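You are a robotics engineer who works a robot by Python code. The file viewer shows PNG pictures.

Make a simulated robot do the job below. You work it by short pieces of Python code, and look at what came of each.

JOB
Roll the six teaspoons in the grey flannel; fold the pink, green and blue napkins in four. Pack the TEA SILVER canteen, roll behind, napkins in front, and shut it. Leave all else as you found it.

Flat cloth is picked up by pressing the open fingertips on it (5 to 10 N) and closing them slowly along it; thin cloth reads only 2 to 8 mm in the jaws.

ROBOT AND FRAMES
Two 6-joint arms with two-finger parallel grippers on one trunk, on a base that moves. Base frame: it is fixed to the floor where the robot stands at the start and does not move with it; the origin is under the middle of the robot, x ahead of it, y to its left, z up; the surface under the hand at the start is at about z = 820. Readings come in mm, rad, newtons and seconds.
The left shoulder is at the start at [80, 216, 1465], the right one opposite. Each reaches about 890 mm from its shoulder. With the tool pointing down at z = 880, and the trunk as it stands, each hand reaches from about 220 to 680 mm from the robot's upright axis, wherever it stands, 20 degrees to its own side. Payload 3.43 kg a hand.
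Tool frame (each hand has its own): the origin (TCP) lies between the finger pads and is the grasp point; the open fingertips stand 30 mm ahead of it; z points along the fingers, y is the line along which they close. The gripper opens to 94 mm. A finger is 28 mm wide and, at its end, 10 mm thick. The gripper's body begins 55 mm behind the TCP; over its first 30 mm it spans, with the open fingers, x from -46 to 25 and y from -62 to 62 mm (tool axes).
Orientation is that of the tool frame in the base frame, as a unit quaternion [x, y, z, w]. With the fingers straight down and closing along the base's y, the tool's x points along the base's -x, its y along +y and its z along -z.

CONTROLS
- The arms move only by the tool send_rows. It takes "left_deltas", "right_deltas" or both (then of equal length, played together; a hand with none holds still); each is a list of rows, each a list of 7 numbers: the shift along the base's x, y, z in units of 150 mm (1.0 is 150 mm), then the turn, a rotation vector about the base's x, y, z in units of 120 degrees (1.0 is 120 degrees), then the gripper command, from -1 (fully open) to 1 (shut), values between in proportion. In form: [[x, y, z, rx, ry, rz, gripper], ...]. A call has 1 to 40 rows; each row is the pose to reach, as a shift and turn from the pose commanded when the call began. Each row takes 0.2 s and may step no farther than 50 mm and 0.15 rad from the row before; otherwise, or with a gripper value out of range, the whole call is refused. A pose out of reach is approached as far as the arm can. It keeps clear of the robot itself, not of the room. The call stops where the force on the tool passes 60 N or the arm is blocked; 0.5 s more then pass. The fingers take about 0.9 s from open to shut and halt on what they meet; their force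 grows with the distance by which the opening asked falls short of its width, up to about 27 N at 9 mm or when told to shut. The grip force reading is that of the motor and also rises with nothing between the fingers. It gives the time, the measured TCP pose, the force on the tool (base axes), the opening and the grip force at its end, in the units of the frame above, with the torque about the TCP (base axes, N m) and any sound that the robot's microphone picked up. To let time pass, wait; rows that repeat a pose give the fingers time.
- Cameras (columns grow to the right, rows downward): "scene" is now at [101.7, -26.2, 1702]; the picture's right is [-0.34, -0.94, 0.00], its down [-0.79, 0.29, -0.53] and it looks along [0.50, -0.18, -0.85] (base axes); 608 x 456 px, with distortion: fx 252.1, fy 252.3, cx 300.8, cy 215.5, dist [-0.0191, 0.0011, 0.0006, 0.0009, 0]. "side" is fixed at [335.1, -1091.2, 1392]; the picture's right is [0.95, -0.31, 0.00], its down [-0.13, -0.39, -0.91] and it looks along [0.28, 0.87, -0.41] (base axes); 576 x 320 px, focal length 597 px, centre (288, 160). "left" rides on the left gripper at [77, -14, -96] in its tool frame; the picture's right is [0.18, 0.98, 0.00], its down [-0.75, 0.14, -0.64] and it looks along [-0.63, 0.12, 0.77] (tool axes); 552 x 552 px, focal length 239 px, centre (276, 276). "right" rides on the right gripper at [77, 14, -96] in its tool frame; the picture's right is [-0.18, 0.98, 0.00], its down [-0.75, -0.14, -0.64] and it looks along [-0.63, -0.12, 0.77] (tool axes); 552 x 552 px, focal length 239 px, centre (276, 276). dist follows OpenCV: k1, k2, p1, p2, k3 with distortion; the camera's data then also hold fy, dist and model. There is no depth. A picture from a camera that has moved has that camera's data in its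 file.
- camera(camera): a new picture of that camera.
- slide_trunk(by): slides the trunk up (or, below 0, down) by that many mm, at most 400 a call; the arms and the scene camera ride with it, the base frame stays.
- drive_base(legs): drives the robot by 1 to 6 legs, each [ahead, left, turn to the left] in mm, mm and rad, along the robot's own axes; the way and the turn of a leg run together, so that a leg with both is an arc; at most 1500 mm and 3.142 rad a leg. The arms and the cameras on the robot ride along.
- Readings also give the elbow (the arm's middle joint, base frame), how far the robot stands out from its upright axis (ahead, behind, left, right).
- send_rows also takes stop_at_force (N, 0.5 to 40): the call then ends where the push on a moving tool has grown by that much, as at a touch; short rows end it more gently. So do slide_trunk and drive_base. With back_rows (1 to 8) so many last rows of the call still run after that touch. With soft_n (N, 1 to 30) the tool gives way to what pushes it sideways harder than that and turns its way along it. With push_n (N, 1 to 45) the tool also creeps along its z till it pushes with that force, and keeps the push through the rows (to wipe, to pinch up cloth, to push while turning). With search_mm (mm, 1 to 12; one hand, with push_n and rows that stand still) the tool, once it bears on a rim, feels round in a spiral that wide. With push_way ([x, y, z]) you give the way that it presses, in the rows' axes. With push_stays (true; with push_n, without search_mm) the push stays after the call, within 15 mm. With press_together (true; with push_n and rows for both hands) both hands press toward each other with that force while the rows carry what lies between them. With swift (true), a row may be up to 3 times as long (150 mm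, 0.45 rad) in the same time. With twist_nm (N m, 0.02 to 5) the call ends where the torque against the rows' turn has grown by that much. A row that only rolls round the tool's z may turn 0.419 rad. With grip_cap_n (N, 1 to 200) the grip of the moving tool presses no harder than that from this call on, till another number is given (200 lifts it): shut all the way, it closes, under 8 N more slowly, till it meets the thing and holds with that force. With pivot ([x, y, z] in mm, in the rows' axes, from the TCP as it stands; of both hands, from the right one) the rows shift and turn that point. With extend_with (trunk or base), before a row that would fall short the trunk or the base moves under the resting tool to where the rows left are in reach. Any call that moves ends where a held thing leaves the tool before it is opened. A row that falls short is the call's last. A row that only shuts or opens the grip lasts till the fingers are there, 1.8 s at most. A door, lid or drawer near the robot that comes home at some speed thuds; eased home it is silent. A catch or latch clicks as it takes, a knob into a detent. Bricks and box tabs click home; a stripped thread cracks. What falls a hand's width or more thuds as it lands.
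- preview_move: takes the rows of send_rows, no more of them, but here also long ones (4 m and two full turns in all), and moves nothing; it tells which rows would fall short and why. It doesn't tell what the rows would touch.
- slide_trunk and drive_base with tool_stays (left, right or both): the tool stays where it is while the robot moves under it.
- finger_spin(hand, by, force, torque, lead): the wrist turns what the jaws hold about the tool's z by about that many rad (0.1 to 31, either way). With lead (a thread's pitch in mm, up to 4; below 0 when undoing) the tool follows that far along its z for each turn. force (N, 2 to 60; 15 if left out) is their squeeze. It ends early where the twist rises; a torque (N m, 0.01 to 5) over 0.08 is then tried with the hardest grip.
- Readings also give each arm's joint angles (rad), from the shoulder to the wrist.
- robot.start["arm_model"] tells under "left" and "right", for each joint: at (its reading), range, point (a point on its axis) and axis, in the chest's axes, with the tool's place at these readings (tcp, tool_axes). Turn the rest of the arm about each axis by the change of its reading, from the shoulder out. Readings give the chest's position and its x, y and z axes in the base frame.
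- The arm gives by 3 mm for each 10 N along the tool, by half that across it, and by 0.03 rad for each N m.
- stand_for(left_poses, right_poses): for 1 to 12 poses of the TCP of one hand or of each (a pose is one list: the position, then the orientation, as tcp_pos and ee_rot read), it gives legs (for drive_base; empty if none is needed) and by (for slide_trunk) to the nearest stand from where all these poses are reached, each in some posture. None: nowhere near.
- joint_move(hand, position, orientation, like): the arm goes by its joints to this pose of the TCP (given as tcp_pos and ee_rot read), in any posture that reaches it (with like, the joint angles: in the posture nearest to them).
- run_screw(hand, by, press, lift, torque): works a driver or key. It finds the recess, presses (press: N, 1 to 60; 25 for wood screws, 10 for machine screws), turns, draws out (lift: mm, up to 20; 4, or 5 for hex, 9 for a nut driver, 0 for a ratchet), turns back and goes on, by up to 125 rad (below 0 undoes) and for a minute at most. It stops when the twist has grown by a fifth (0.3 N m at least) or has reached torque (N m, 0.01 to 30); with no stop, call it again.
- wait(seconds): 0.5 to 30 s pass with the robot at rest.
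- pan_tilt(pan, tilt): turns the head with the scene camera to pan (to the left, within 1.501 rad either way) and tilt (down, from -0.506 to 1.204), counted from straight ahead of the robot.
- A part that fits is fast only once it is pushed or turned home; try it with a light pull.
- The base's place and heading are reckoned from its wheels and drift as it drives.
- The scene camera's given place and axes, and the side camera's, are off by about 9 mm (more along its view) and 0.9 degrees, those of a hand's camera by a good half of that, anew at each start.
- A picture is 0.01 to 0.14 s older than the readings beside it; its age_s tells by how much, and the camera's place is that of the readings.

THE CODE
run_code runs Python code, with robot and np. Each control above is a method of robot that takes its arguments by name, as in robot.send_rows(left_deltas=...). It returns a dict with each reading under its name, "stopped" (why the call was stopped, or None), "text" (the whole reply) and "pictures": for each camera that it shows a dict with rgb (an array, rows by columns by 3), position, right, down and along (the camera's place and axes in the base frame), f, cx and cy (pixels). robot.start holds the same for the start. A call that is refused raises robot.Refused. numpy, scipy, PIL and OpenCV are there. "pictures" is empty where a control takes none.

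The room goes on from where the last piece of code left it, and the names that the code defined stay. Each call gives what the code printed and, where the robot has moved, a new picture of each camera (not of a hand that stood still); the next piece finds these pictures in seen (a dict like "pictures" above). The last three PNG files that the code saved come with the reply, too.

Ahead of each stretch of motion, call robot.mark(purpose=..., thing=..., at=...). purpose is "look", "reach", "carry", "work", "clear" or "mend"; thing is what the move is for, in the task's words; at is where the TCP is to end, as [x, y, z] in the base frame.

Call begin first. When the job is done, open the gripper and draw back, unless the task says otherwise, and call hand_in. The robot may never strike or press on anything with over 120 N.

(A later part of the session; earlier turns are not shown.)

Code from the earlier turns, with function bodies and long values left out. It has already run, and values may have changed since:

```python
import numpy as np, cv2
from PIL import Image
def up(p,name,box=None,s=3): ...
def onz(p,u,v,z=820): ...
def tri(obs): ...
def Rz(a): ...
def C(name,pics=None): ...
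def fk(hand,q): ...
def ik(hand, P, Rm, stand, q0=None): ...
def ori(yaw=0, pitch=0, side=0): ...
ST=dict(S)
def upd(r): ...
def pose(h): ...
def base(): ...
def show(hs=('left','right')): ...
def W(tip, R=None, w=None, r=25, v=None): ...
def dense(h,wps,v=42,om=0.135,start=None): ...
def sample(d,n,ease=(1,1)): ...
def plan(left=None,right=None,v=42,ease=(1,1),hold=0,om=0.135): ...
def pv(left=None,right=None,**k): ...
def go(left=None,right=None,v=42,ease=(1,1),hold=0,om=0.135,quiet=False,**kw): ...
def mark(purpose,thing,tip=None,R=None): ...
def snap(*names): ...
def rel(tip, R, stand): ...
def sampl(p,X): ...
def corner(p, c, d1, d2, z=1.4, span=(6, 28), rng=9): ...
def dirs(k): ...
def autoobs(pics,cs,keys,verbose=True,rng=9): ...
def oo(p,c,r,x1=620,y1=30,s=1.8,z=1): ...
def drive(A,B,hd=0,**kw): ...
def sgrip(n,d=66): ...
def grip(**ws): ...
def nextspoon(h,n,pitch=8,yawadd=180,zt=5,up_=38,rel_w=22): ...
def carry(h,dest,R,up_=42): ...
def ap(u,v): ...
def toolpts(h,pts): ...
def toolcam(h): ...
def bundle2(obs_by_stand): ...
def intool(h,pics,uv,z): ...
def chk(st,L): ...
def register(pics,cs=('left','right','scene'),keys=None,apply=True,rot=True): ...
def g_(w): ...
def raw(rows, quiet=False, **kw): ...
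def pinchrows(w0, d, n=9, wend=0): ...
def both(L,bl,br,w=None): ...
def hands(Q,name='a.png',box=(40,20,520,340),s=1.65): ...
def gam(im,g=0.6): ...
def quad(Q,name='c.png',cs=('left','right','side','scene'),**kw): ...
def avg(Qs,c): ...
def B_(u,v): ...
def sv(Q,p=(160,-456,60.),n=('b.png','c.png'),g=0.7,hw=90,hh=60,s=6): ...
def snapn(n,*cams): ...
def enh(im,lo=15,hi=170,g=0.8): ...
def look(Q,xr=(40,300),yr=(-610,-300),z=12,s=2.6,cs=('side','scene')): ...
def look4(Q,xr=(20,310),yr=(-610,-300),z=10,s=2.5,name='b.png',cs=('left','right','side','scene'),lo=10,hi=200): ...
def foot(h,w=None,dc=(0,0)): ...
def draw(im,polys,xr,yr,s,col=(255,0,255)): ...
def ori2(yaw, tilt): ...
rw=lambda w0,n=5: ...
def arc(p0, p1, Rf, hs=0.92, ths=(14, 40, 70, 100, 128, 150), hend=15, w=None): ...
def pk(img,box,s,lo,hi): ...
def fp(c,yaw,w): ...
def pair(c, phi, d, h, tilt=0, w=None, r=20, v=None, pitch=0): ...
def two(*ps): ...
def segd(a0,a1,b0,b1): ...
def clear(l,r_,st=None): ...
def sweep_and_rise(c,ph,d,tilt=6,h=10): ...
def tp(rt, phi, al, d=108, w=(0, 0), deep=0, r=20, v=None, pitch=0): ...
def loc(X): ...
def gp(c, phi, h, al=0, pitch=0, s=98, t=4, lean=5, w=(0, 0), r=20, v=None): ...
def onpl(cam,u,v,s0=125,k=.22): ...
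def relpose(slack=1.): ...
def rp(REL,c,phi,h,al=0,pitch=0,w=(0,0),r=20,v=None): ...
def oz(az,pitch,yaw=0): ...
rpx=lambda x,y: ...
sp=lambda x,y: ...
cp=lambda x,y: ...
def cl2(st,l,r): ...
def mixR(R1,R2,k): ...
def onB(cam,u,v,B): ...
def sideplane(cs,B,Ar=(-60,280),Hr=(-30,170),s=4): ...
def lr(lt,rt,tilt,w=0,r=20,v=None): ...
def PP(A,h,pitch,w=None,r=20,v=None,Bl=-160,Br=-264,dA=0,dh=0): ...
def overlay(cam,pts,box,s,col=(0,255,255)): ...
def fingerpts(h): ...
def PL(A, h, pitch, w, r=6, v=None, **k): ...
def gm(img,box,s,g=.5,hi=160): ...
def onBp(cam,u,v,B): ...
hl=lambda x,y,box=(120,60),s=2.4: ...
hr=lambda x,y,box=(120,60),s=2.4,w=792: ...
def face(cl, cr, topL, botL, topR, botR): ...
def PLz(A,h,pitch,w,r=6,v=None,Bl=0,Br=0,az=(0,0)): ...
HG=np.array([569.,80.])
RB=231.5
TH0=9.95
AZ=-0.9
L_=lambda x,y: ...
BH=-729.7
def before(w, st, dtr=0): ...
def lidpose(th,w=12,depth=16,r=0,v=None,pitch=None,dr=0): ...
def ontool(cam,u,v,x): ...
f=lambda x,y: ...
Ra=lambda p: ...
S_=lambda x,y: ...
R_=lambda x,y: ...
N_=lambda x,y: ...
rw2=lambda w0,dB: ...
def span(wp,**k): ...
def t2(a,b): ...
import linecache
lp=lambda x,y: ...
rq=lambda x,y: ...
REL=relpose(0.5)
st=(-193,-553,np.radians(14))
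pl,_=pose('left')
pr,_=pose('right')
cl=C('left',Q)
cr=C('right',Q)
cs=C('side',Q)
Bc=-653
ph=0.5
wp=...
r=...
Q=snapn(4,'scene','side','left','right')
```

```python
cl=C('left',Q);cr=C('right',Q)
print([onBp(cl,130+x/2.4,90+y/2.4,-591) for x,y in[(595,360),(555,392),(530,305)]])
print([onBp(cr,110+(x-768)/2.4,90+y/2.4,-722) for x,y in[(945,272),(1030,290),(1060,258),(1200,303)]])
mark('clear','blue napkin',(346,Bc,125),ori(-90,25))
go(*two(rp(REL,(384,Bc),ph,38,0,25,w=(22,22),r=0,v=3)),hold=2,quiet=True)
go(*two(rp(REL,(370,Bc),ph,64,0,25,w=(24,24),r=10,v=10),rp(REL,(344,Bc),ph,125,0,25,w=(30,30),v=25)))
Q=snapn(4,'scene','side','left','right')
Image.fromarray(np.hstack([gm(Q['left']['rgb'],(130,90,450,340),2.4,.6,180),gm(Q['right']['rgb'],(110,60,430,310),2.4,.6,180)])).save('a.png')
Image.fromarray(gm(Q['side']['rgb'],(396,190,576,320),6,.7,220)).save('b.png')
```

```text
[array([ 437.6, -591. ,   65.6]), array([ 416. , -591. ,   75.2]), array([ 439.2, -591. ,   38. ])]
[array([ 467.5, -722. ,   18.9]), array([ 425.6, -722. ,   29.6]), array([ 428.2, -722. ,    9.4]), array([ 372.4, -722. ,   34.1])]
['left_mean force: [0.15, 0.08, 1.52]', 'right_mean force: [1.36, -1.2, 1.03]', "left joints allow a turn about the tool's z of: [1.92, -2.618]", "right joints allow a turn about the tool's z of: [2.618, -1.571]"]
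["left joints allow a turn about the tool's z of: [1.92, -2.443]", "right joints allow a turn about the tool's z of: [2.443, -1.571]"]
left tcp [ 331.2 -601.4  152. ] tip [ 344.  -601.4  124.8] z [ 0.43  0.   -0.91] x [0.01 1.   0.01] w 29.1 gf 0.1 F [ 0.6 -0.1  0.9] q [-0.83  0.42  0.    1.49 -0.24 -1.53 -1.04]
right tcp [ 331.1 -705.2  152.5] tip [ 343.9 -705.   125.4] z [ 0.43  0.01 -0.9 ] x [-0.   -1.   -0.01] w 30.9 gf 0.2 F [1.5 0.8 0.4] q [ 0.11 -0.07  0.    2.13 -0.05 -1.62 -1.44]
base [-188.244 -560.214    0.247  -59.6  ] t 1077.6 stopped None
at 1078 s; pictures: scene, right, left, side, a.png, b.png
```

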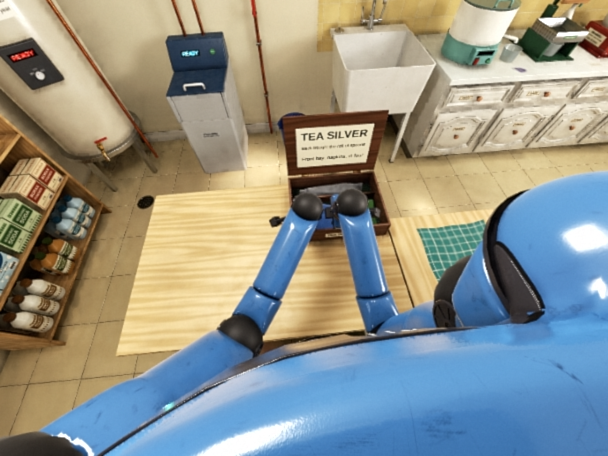

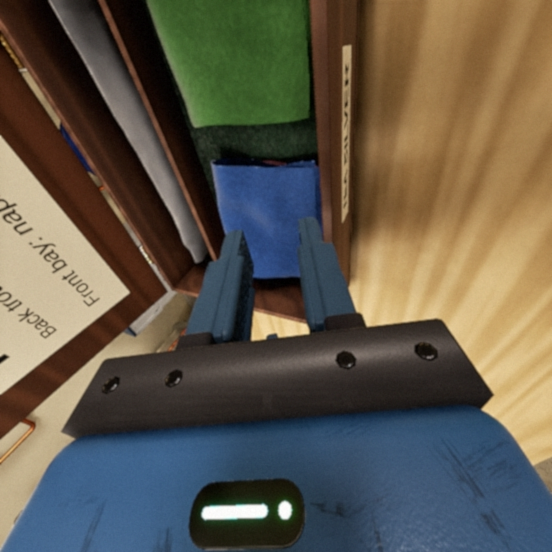

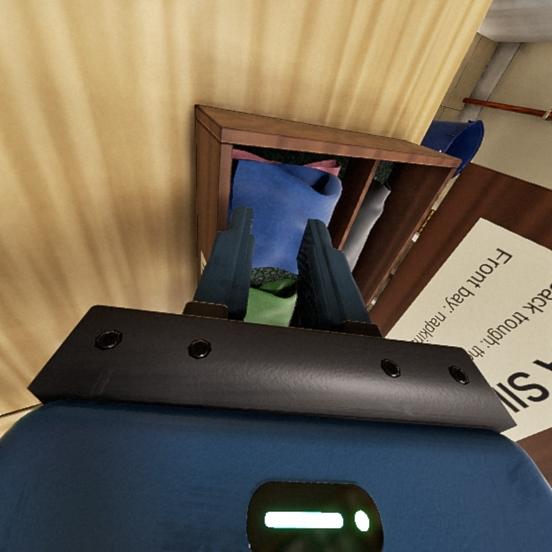

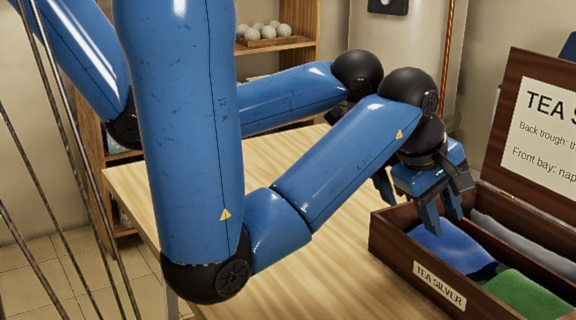

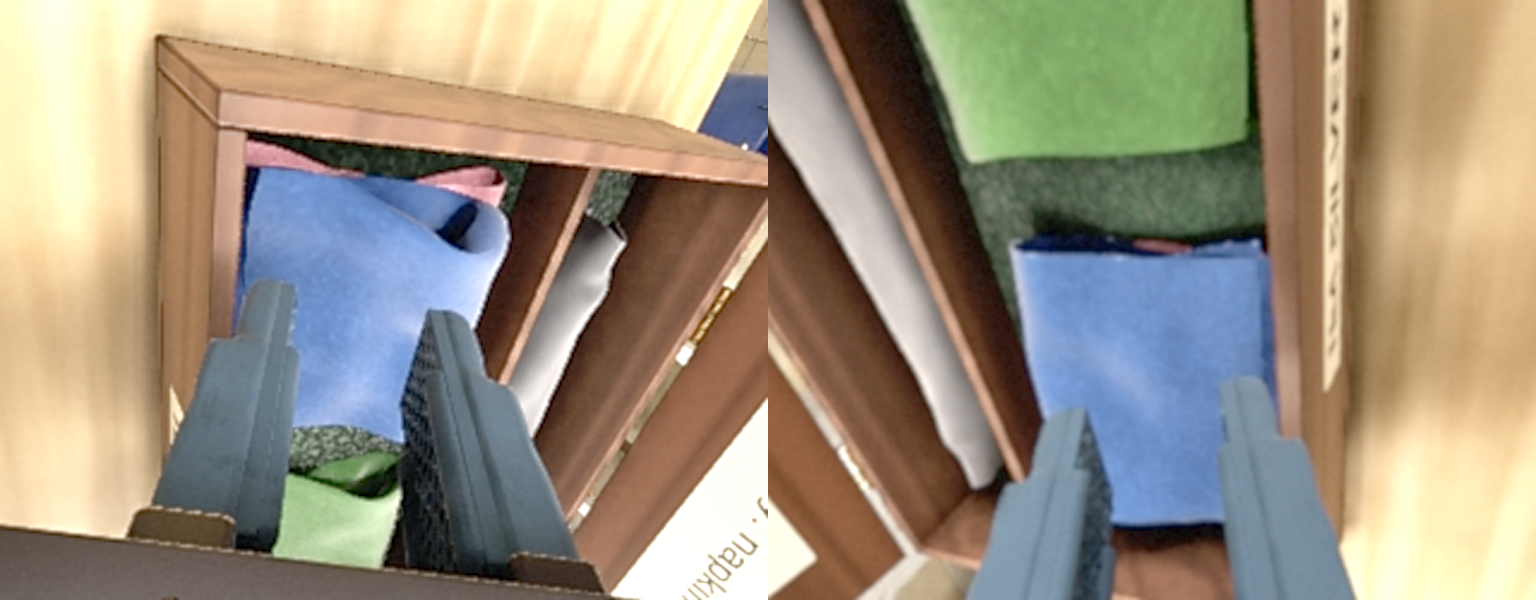

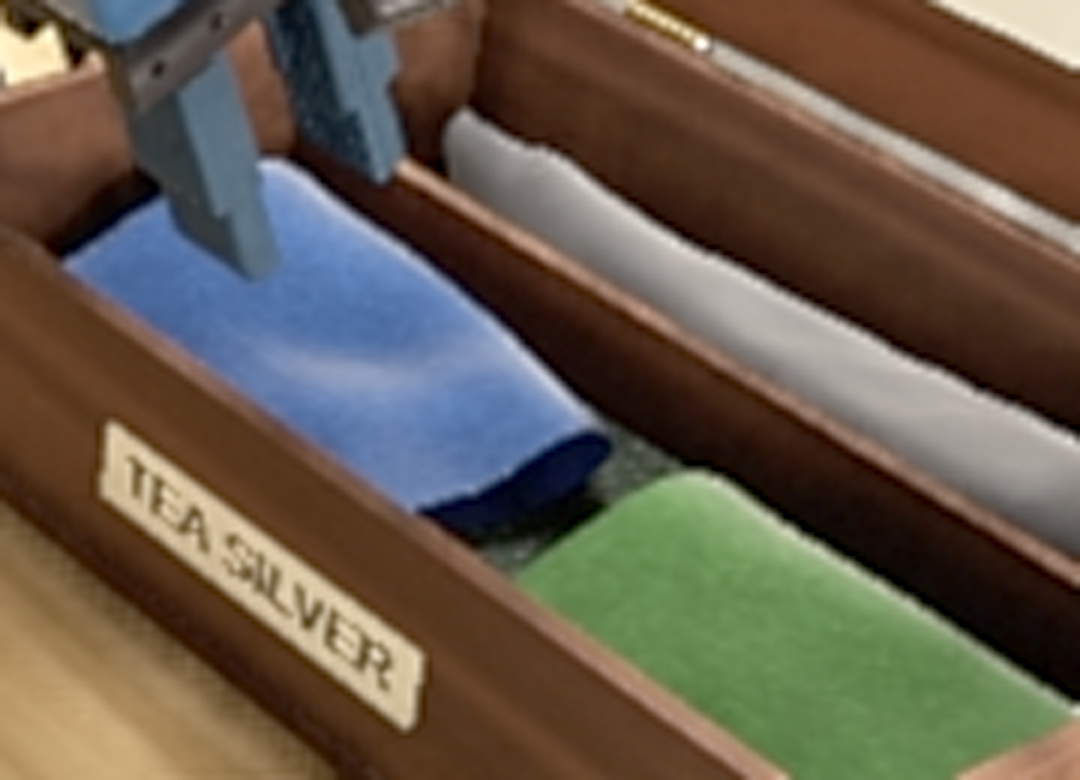

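```python
cl=C('left',Q);cr=C('right',Q);cs=C('side',Q)
for p in[(470,252),(490,252),(505,243)]:
    print(p,tri([(cl,130+p[0]/2.4,90+p[1]/2.4),(cs,396+272/6,190+160/6)]))
print('blue near-left',onz(cl,130+260/2.4,90+168/2.4,28).round(1),'near-right',onz(cr,110+(1262-768)/2.4,60+255/2.4,24).round(1),'far right',tri([(cr,110+(1012-768)/2.4,60+245/2.4),(cs,396+610/6,190+443/6)]))
print('pink far-left',onz(cl,130+502/2.4,90+175/2.4,20).round(1))
print(HG,RB,TH0,BH,AZ)
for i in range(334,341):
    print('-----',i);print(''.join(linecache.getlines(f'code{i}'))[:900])
Image.fromarray(np.hstack([gm(Q['left']['rgb'],(215,135,365,335),5,.7,180),gm(Q['right']['rgb'],(185,100,335,300),5,.7,180)])).save('a.png')
```

```text
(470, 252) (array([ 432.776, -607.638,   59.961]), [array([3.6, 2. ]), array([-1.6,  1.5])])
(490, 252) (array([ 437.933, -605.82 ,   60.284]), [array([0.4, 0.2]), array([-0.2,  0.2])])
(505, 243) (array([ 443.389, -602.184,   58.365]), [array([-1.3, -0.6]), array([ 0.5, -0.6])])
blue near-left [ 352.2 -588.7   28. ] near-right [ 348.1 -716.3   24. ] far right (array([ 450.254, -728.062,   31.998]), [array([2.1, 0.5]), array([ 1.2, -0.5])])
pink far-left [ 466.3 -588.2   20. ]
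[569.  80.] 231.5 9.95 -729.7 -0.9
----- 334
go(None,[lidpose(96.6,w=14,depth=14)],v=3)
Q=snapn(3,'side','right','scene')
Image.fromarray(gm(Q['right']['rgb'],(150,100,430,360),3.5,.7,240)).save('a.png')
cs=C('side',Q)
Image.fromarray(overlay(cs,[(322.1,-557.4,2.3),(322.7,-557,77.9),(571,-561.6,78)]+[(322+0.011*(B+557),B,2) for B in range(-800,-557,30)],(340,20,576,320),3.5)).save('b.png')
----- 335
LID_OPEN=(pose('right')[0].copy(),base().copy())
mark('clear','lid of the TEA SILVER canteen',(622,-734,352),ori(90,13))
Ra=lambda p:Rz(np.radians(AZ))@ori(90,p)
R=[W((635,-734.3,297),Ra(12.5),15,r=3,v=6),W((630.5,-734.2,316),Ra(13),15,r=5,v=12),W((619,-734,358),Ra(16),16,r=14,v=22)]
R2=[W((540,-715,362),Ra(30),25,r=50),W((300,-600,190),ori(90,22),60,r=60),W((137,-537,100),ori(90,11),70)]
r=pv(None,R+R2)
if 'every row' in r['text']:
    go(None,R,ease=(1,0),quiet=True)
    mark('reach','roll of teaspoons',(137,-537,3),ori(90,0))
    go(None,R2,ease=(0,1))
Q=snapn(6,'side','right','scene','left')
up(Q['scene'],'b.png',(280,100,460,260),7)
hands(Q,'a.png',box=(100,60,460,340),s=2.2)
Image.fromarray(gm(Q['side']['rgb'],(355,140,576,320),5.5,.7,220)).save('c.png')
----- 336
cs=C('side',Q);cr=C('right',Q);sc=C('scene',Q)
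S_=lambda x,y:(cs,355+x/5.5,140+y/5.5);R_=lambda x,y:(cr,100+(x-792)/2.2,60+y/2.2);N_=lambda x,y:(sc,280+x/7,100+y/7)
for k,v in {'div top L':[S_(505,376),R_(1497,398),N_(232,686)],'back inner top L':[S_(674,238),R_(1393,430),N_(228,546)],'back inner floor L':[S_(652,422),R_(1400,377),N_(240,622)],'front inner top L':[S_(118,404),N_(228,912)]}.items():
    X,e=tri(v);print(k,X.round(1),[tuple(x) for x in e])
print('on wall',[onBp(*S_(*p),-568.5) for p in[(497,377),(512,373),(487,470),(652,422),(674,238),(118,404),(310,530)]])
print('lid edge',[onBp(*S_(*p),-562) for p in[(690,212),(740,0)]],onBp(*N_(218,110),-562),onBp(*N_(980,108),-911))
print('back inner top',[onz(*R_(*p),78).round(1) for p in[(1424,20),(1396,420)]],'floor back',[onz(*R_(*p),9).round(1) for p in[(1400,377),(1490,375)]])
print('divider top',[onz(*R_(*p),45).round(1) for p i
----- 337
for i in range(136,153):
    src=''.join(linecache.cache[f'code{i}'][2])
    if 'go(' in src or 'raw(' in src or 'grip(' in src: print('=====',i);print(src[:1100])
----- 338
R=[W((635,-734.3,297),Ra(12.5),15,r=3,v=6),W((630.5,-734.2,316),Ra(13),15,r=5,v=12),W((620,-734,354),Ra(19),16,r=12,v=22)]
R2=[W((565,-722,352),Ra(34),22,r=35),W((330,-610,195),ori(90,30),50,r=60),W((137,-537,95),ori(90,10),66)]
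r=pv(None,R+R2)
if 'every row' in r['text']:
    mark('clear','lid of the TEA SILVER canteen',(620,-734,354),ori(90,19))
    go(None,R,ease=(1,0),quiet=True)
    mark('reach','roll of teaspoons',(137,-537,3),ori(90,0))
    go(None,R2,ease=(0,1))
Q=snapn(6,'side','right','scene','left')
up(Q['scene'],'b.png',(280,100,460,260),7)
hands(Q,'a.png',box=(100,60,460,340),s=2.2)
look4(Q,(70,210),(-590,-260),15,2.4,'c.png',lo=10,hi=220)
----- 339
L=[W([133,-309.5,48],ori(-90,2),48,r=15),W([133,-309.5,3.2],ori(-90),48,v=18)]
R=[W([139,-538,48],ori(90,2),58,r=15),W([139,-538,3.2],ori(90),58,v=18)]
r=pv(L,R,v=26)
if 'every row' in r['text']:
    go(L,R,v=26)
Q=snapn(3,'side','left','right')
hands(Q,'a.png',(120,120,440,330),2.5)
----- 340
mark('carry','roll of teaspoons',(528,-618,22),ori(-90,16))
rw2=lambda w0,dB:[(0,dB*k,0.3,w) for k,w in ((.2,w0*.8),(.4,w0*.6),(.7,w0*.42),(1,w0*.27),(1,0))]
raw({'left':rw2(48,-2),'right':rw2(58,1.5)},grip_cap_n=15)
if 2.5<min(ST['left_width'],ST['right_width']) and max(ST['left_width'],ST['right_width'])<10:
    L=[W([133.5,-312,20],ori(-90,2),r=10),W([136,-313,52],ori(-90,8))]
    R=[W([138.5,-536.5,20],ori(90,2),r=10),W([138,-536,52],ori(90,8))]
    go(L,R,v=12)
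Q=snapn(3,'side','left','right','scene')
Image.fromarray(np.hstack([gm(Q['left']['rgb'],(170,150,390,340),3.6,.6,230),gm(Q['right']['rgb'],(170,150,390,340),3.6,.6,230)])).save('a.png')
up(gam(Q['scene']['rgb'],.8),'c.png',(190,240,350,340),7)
at 1078 s; pictures: a.png
```

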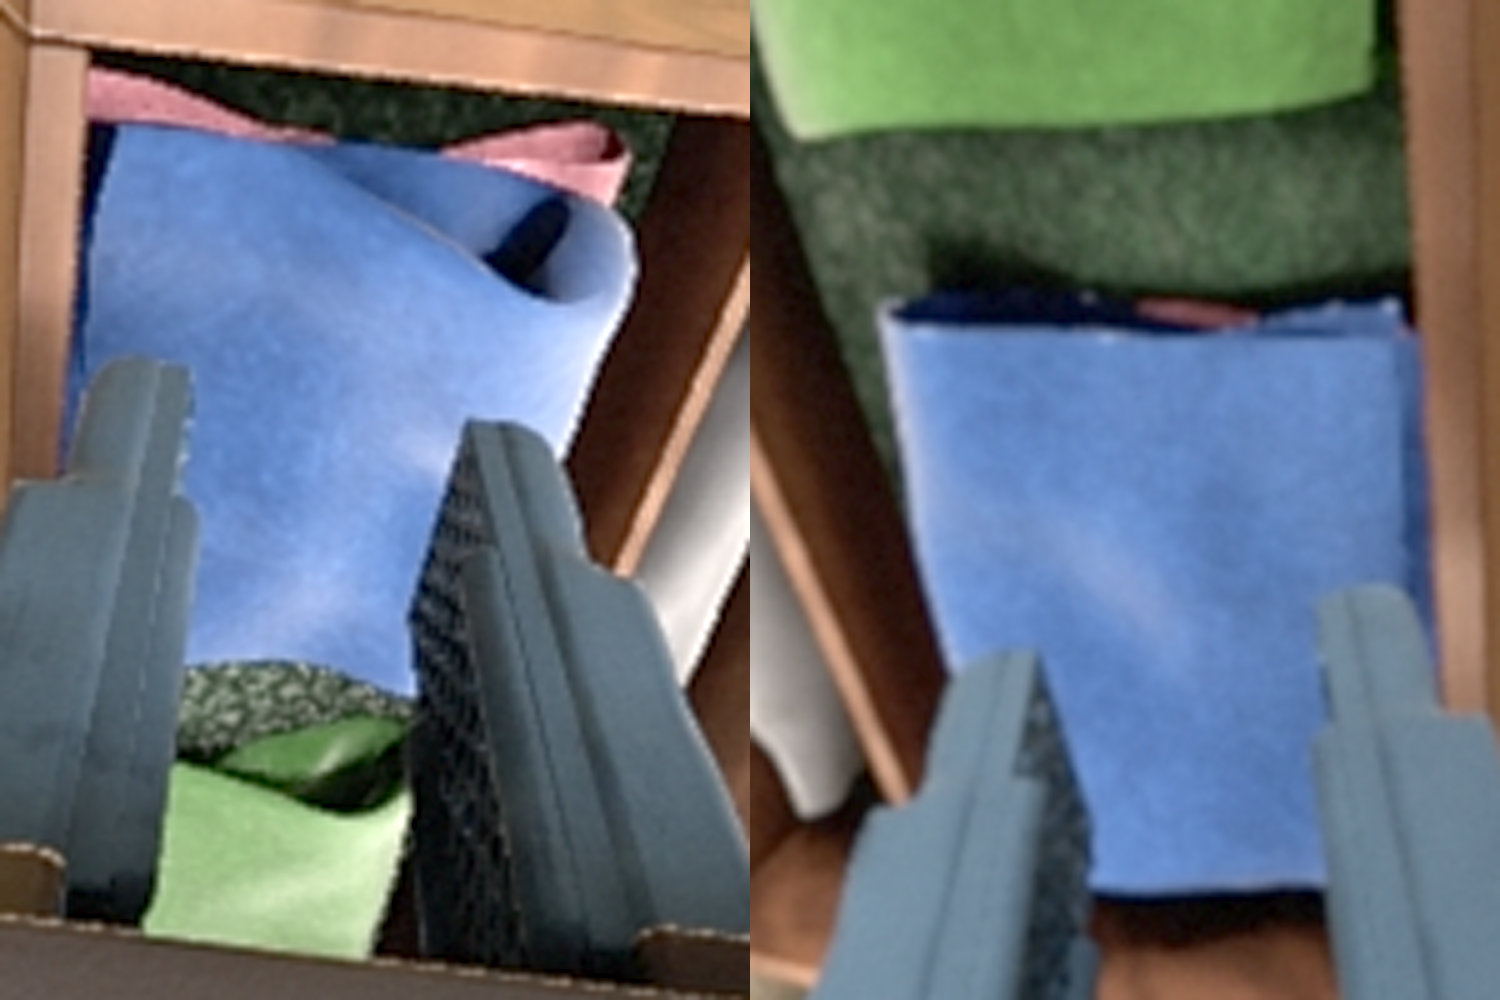

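```python
L=[W((300,-545,175),ori(-90,24),36,r=50),W((160,-390,170),ori(-90,20),50)]
R=[W((400,-720,255),Ra(34),28,r=60),W((545,-731,356),Ra(33),24,r=40),W((622,-734,358),Ra(17),22,v=24)]
r=pv(L,R)
if 'every row' in r['text']:
    mark('reach','handle of the TEA SILVER canteen',lidpose(96)['tip'],lidpose(96)['R'])
    r=go(L,R)
Q=snapn(5,'scene','side','left','right')
Image.fromarray(gm(Q['right']['rgb'],(130,90,450,340),4,.7,240)).save('a.png')
Image.fromarray(gm(Q['side']['rgb'],(396,190,576,320),6,.7,220)).save('b.png')
Image.fromarray(gm(Q['scene']['rgb'],(270,150,400,250),8,.7,220)).save('c.png')
```

```text
13 rows: every row is in reach
["left joints allow a turn about the tool's z of: [1.571, -4.363]", "right joints allow a turn about the tool's z of: [4.538, -1.396]"]
left tcp [ 150.2 -389.8  198.6] tip [ 160.4 -390.   170.4] z [ 0.34 -0.01 -0.94] x [ 0.    1.   -0.01] w 49.7 gf 0.1 F [-0.1 -1.2  0.9] q [-0.48 -0.15  0.    2.4  -0.08 -1.91 -1.38]
right tcp [ 613.4 -733.6  386.3] tip [ 622.2 -733.7  357.6] z [ 0.29 -0.01 -0.96] x [-0.01 -1.    0.  ] w 21.8 gf 0.1 F [ 0.3 -0.4  0.8] q [ 0.22  1.04  0.    1.13 -0.02 -1.87 -1.54]
base [-188.244 -560.214    0.247  -59.7  ] t 1080.6 stopped None
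at 1081 s; pictures: scene, right, left, side, a.png, b.png, c.png
```

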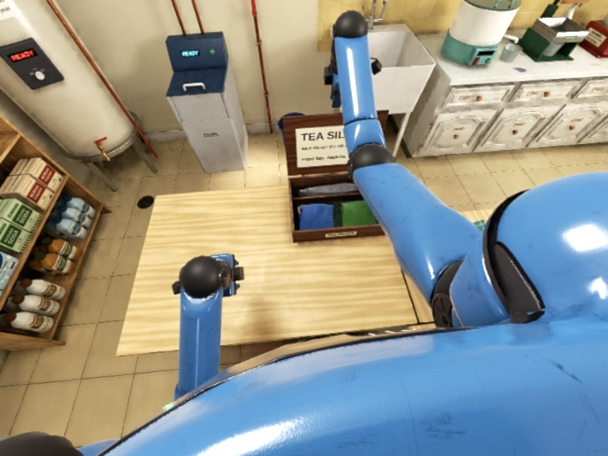

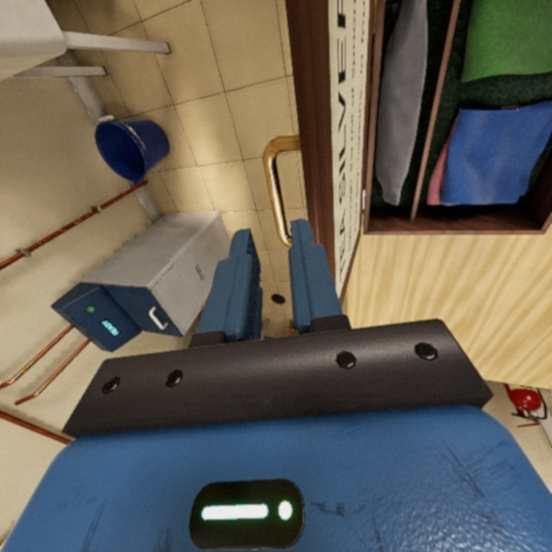

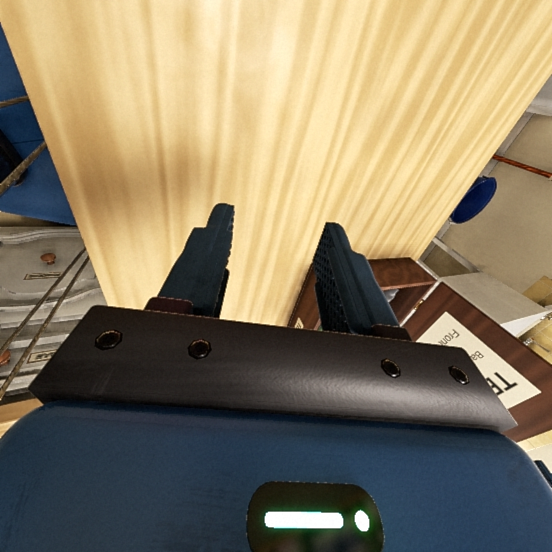

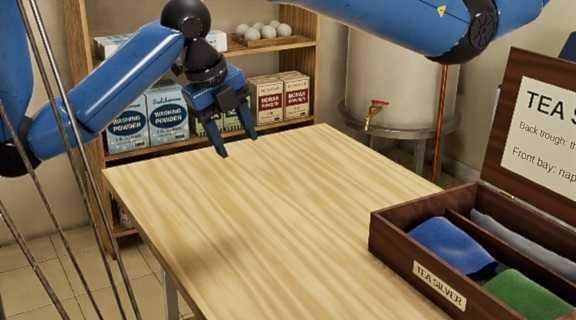

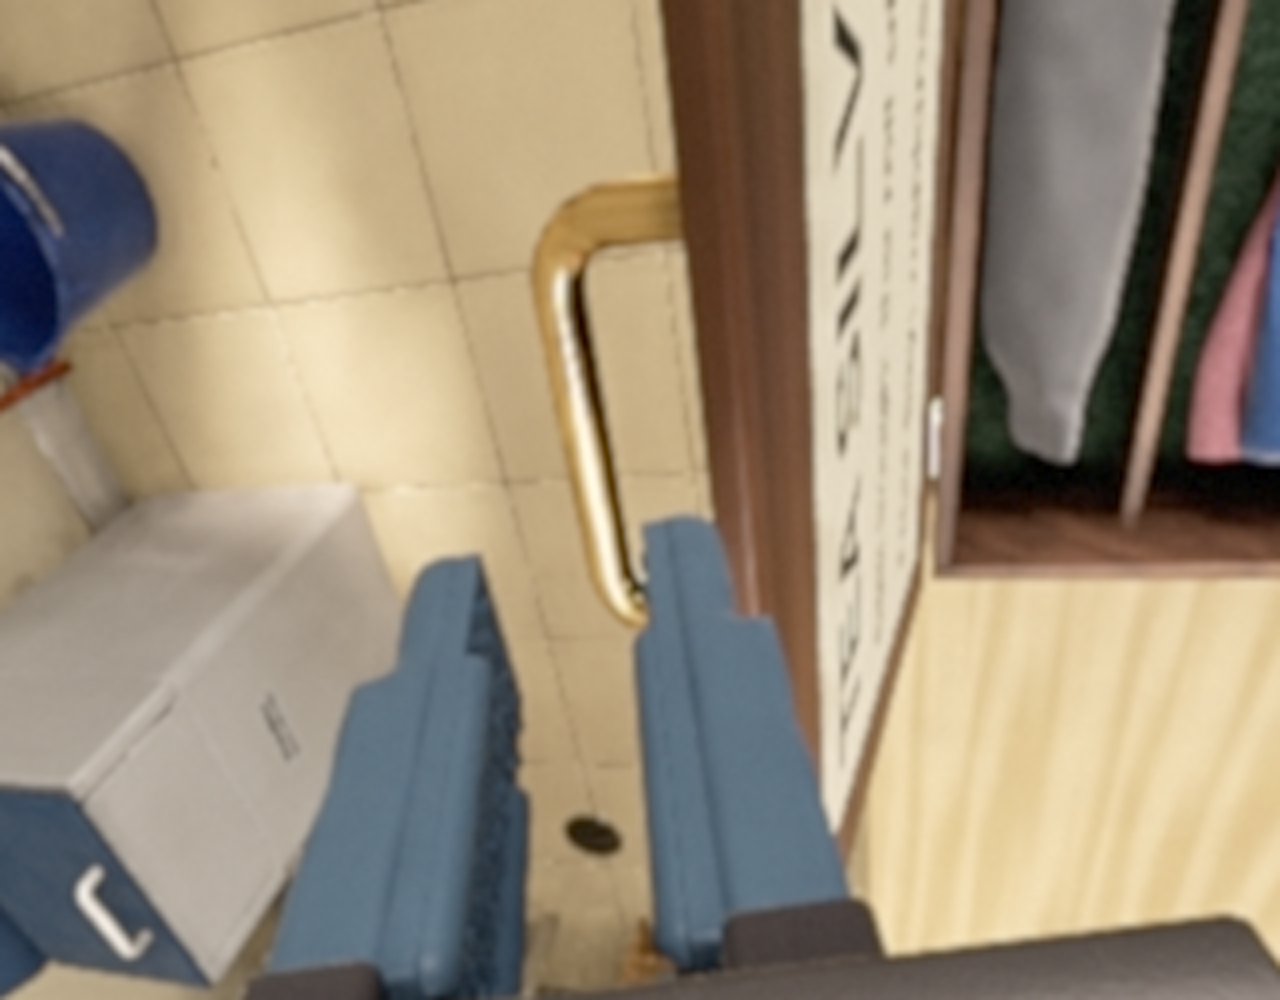

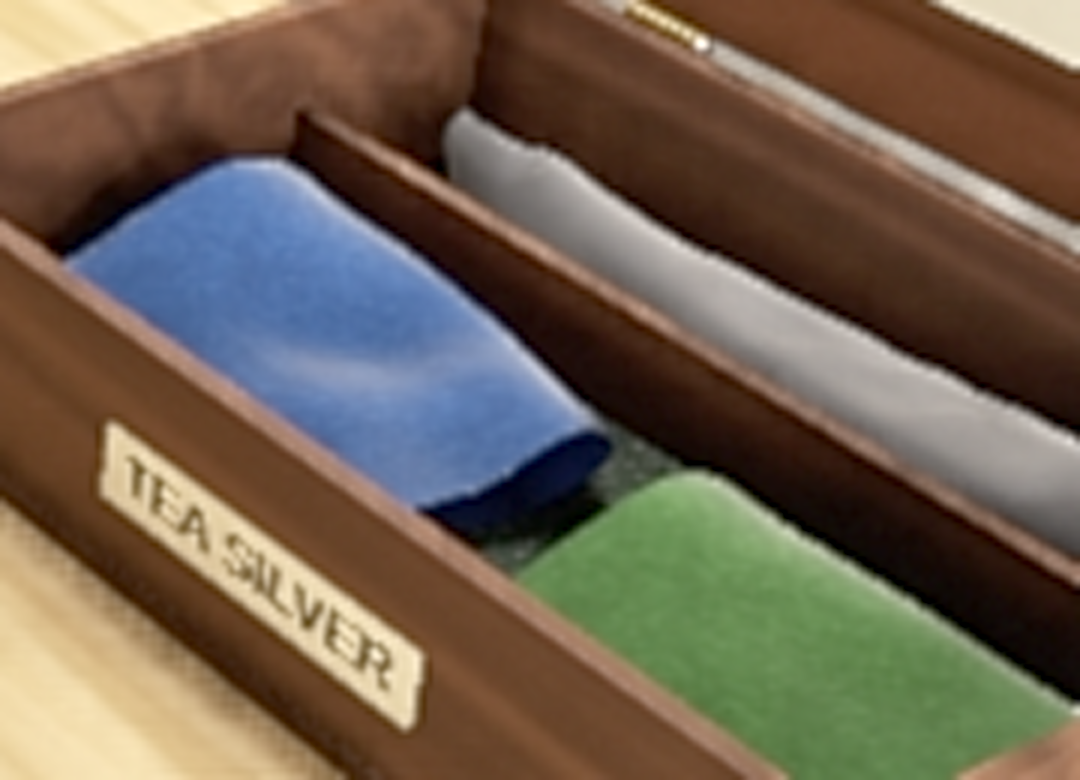

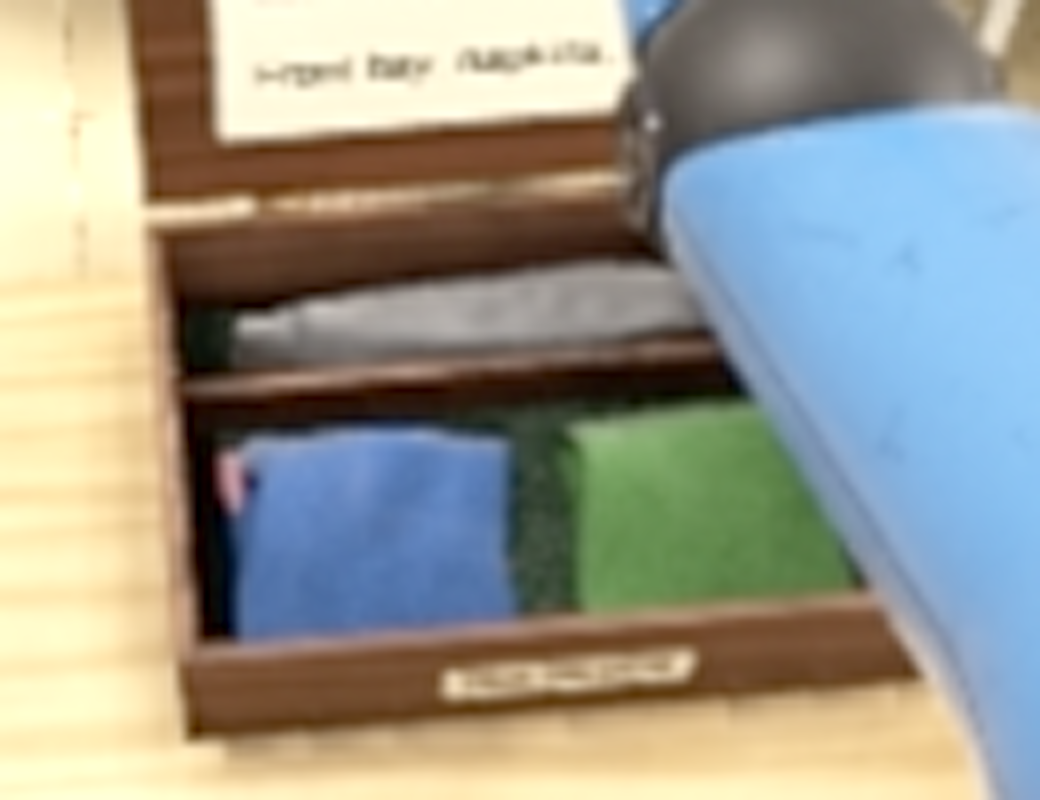

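```python
cr=C('right',Q);cs=C('side',Q)
Image.fromarray(gm(Q['right']['rgb'],(360,0,552,240),5,.7,220)).save('a.png')
for p in[(560,275),(578,420),(612,580)]:
    u=(130+p[0]/4,90+p[1]/4)
    print([onz(cr,*u,z).round(1) for z in(298,302.5,307)])
print('bar model',lidpose(96,depth=0)['tip'].round(1),lidpose(95,depth=0)['tip'].round(1))
print('lid outer top edge',[onz(cr,130+x/4,90+y/4,328).round(1) for x,y in[(662,5),(712,510)]])
print('pink fold',[onz(cr,*u,20).round(1) for u in[(427,203),(432,178),(445,142)]],'blue',[onz(cr,*u,z).round(1) for u,z in[((441,201),55),((459,109),30),((551,103),22),((517,203),28)]])
Image.fromarray(overlay(cr,[lidpose(96,depth=0)['tip']+[0.0157*b,b,0] for b in range(-40,41,10)],(220,110,350,270),6)).save('b.png')
```

```text
[array([ 636.6, -767.6,  298. ]), array([ 634.9, -768.8,  302.5]), array([ 633.2, -769.9,  307. ])]
[array([ 638.9, -740.5,  298. ]), array([ 637.2, -742.3,  302.5]), array([ 635.4, -744.2,  307. ])]
[array([ 638.7, -703.2,  298. ]), array([ 637. , -706. ,  302.5]), array([ 635.2, -708.8,  307. ])]
bar model [ 632.6 -734.3  302.6] [ 628.7 -734.2  303.7]
lid outer top edge [array([ 605.1, -804.4,  328. ]), array([ 606.6, -735.2,  328. ])]
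pink fold [array([ 467.5, -590.7,   20. ]), array([ 468. , -634.5,   20. ]), array([ 461.1, -687.4,   20. ])] blue [array([ 456.4, -609.9,   55. ]), array([ 455.8, -729.5,   30. ]), array([ 354.3, -717.9,   22. ]), array([ 344.5, -586.1,   28. ])]
at 1081 s; pictures: a.png, b.png
```

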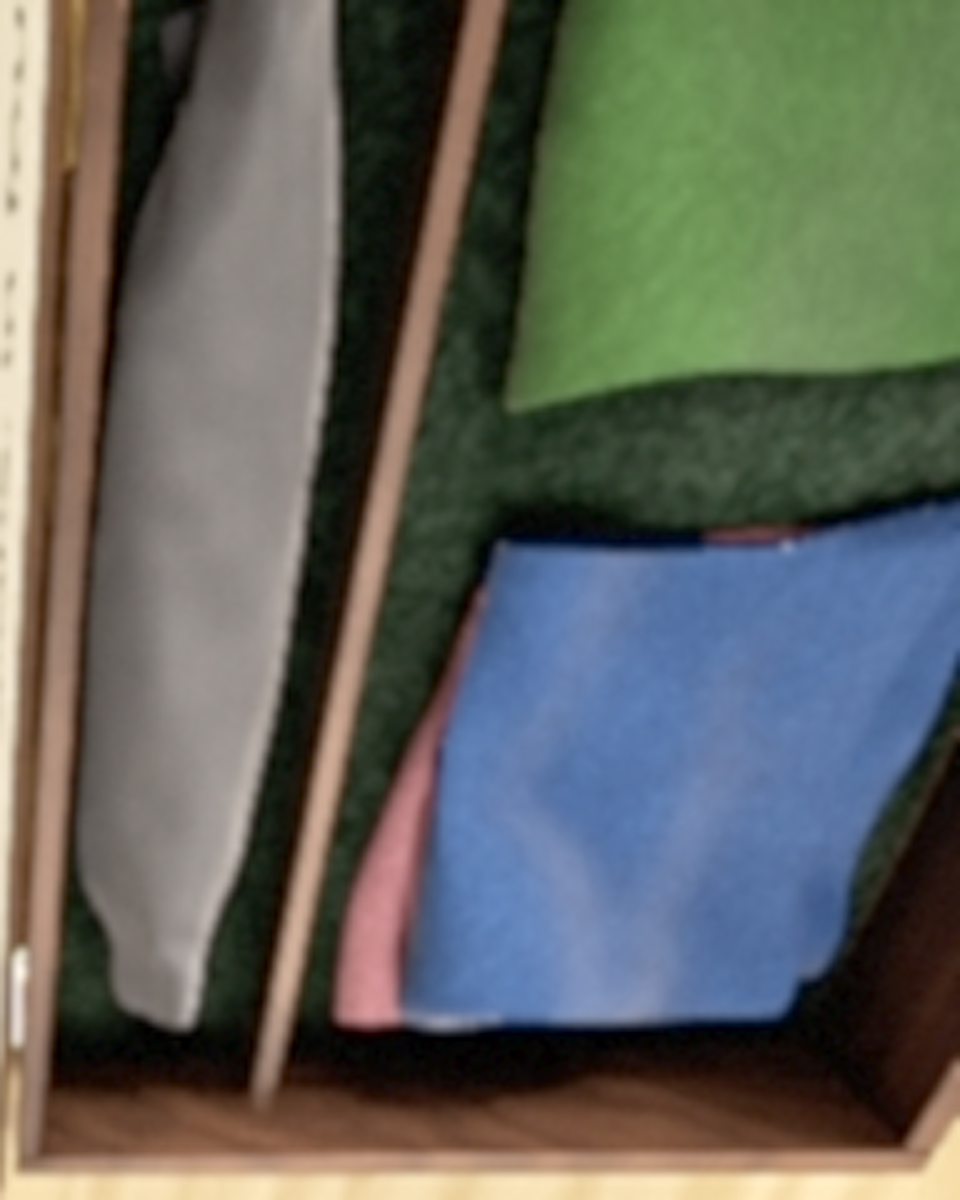

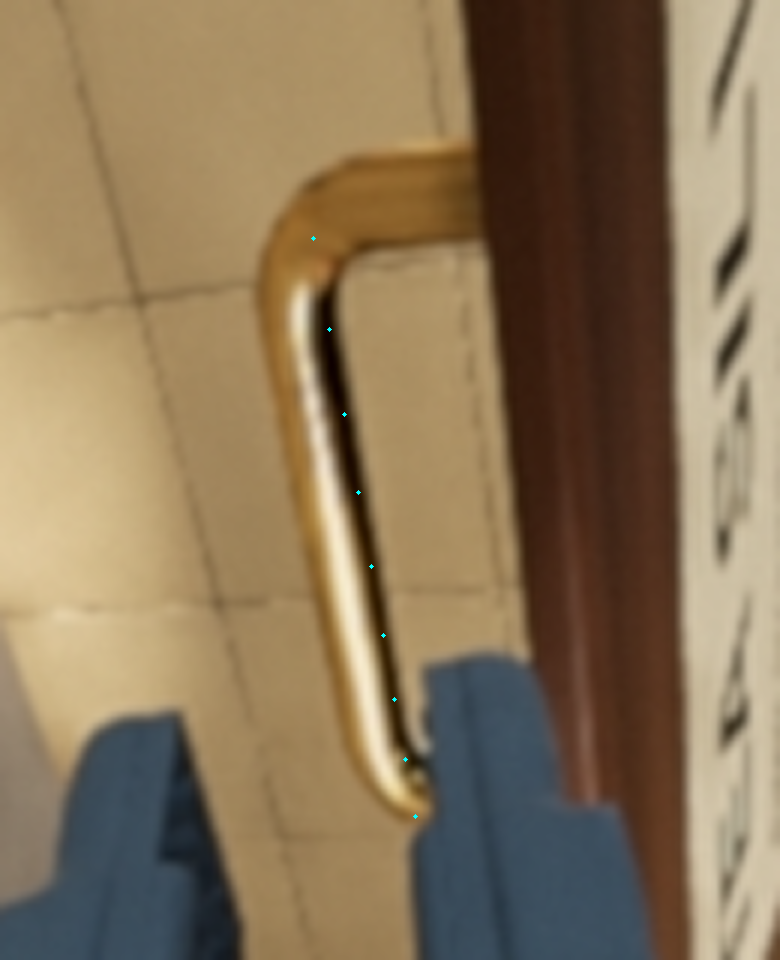

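```python
R=[W((630.5,-735,334),Ra(11.5),20,r=8,v=16),W((636.2,-735,302.5),Ra(10),18,r=3,v=10),W((638.8,-735,288),Ra(10),14,v=7)]
r=pv(None,R)
if 'every row' in r['text']:
    r=go(None,R)
Q=snapn(4,'side','right')
Image.fromarray(gm(Q['right']['rgb'],(150,100,430,360),3.5,.7,240)).save('a.png')
```

```text
9 rows: every row is in reach
["right joints allow a turn about the tool's z of: [4.538, -1.396]"]
right tcp [ 633.7 -734.7  317.7] tip [ 638.8 -734.8  288.1] z [ 0.17 -0.01 -0.99] x [-0.02 -1.    0.  ] w 14.3 gf 0.1 F [ 0.4 -0.2  0.8] q [ 0.22  1.14  0.    0.71 -0.01 -1.68 -1.53]
base [-188.342 -560.193    0.247  -59.7  ] t 1083.0 stopped None
at 1083 s; pictures: scene, right, side, a.png
```

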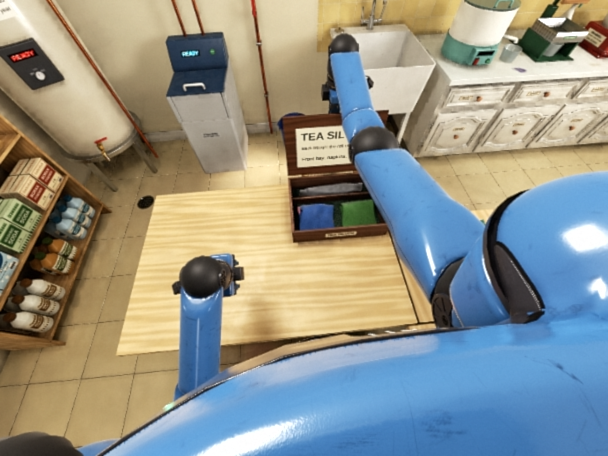

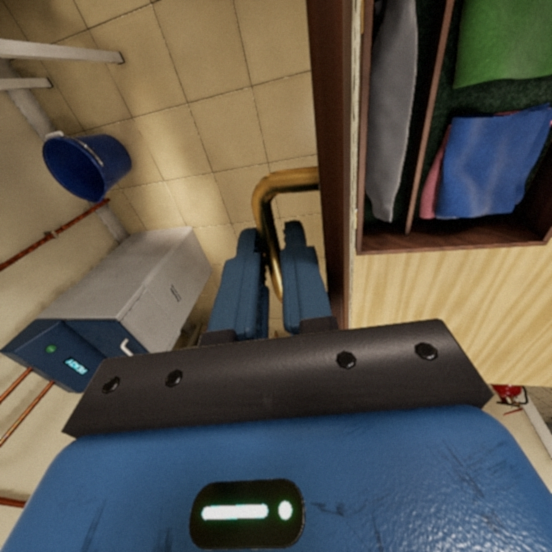

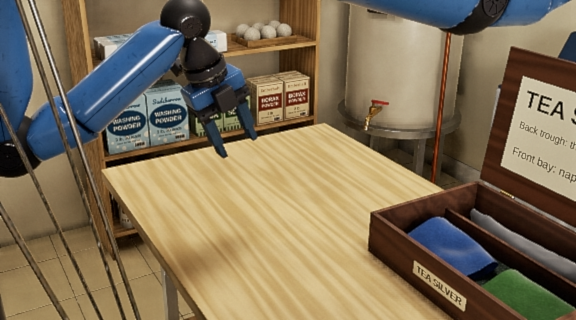

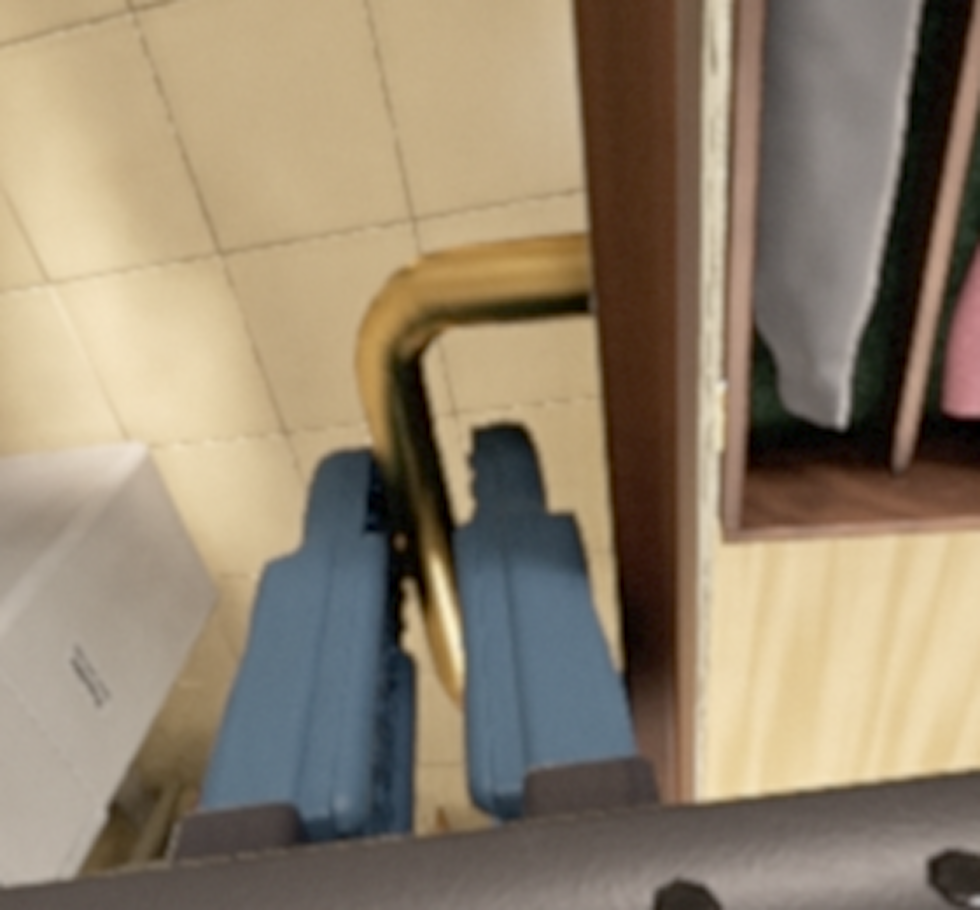

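```python
mark('work','shut the TEA SILVER canteen',lidpose(0)['tip'],lidpose(0)['R'])
R=[lidpose(95,w=14,depth=15,pitch=12,v=10),lidpose(90,w=14,depth=15,pitch=17,v=16)]+[lidpose(t,w=14,depth=16) for t in np.arange(85,9,-5)]
r=pv(None,R,v=24)
if 'every row' in r['text']:
    r=go(None,R,v=24)
Q=snapn(4,'side','right','scene')
Image.fromarray(gm(Q['right']['rgb'],(130,80,450,360),3.2,.7,240)).save('a.png')
Image.fromarray(gm(Q['side']['rgb'],(340,110,576,320),4.5,.7,220)).save('b.png')
```

```text
18 rows: every row is in reach
["right joints allow a turn about the tool's z of: [4.363, -1.396]"]
right tcp [ 341.3 -729.9  168.4] tip [ 361.9 -730.2  146.6] z [ 0.69 -0.01 -0.73] x [-0.01 -1.    0.  ] w 14.8 gf 0.9 F [ 0.2 -0.4  0.2] q [ 0.17 -0.22  0.    2.2  -0.07 -1.23 -1.48]
base [-188.244 -560.214    0.247  -59.6  ] t 1087.0 stopped None
at 1087 s; pictures: scene, right, side, a.png, b.png
```

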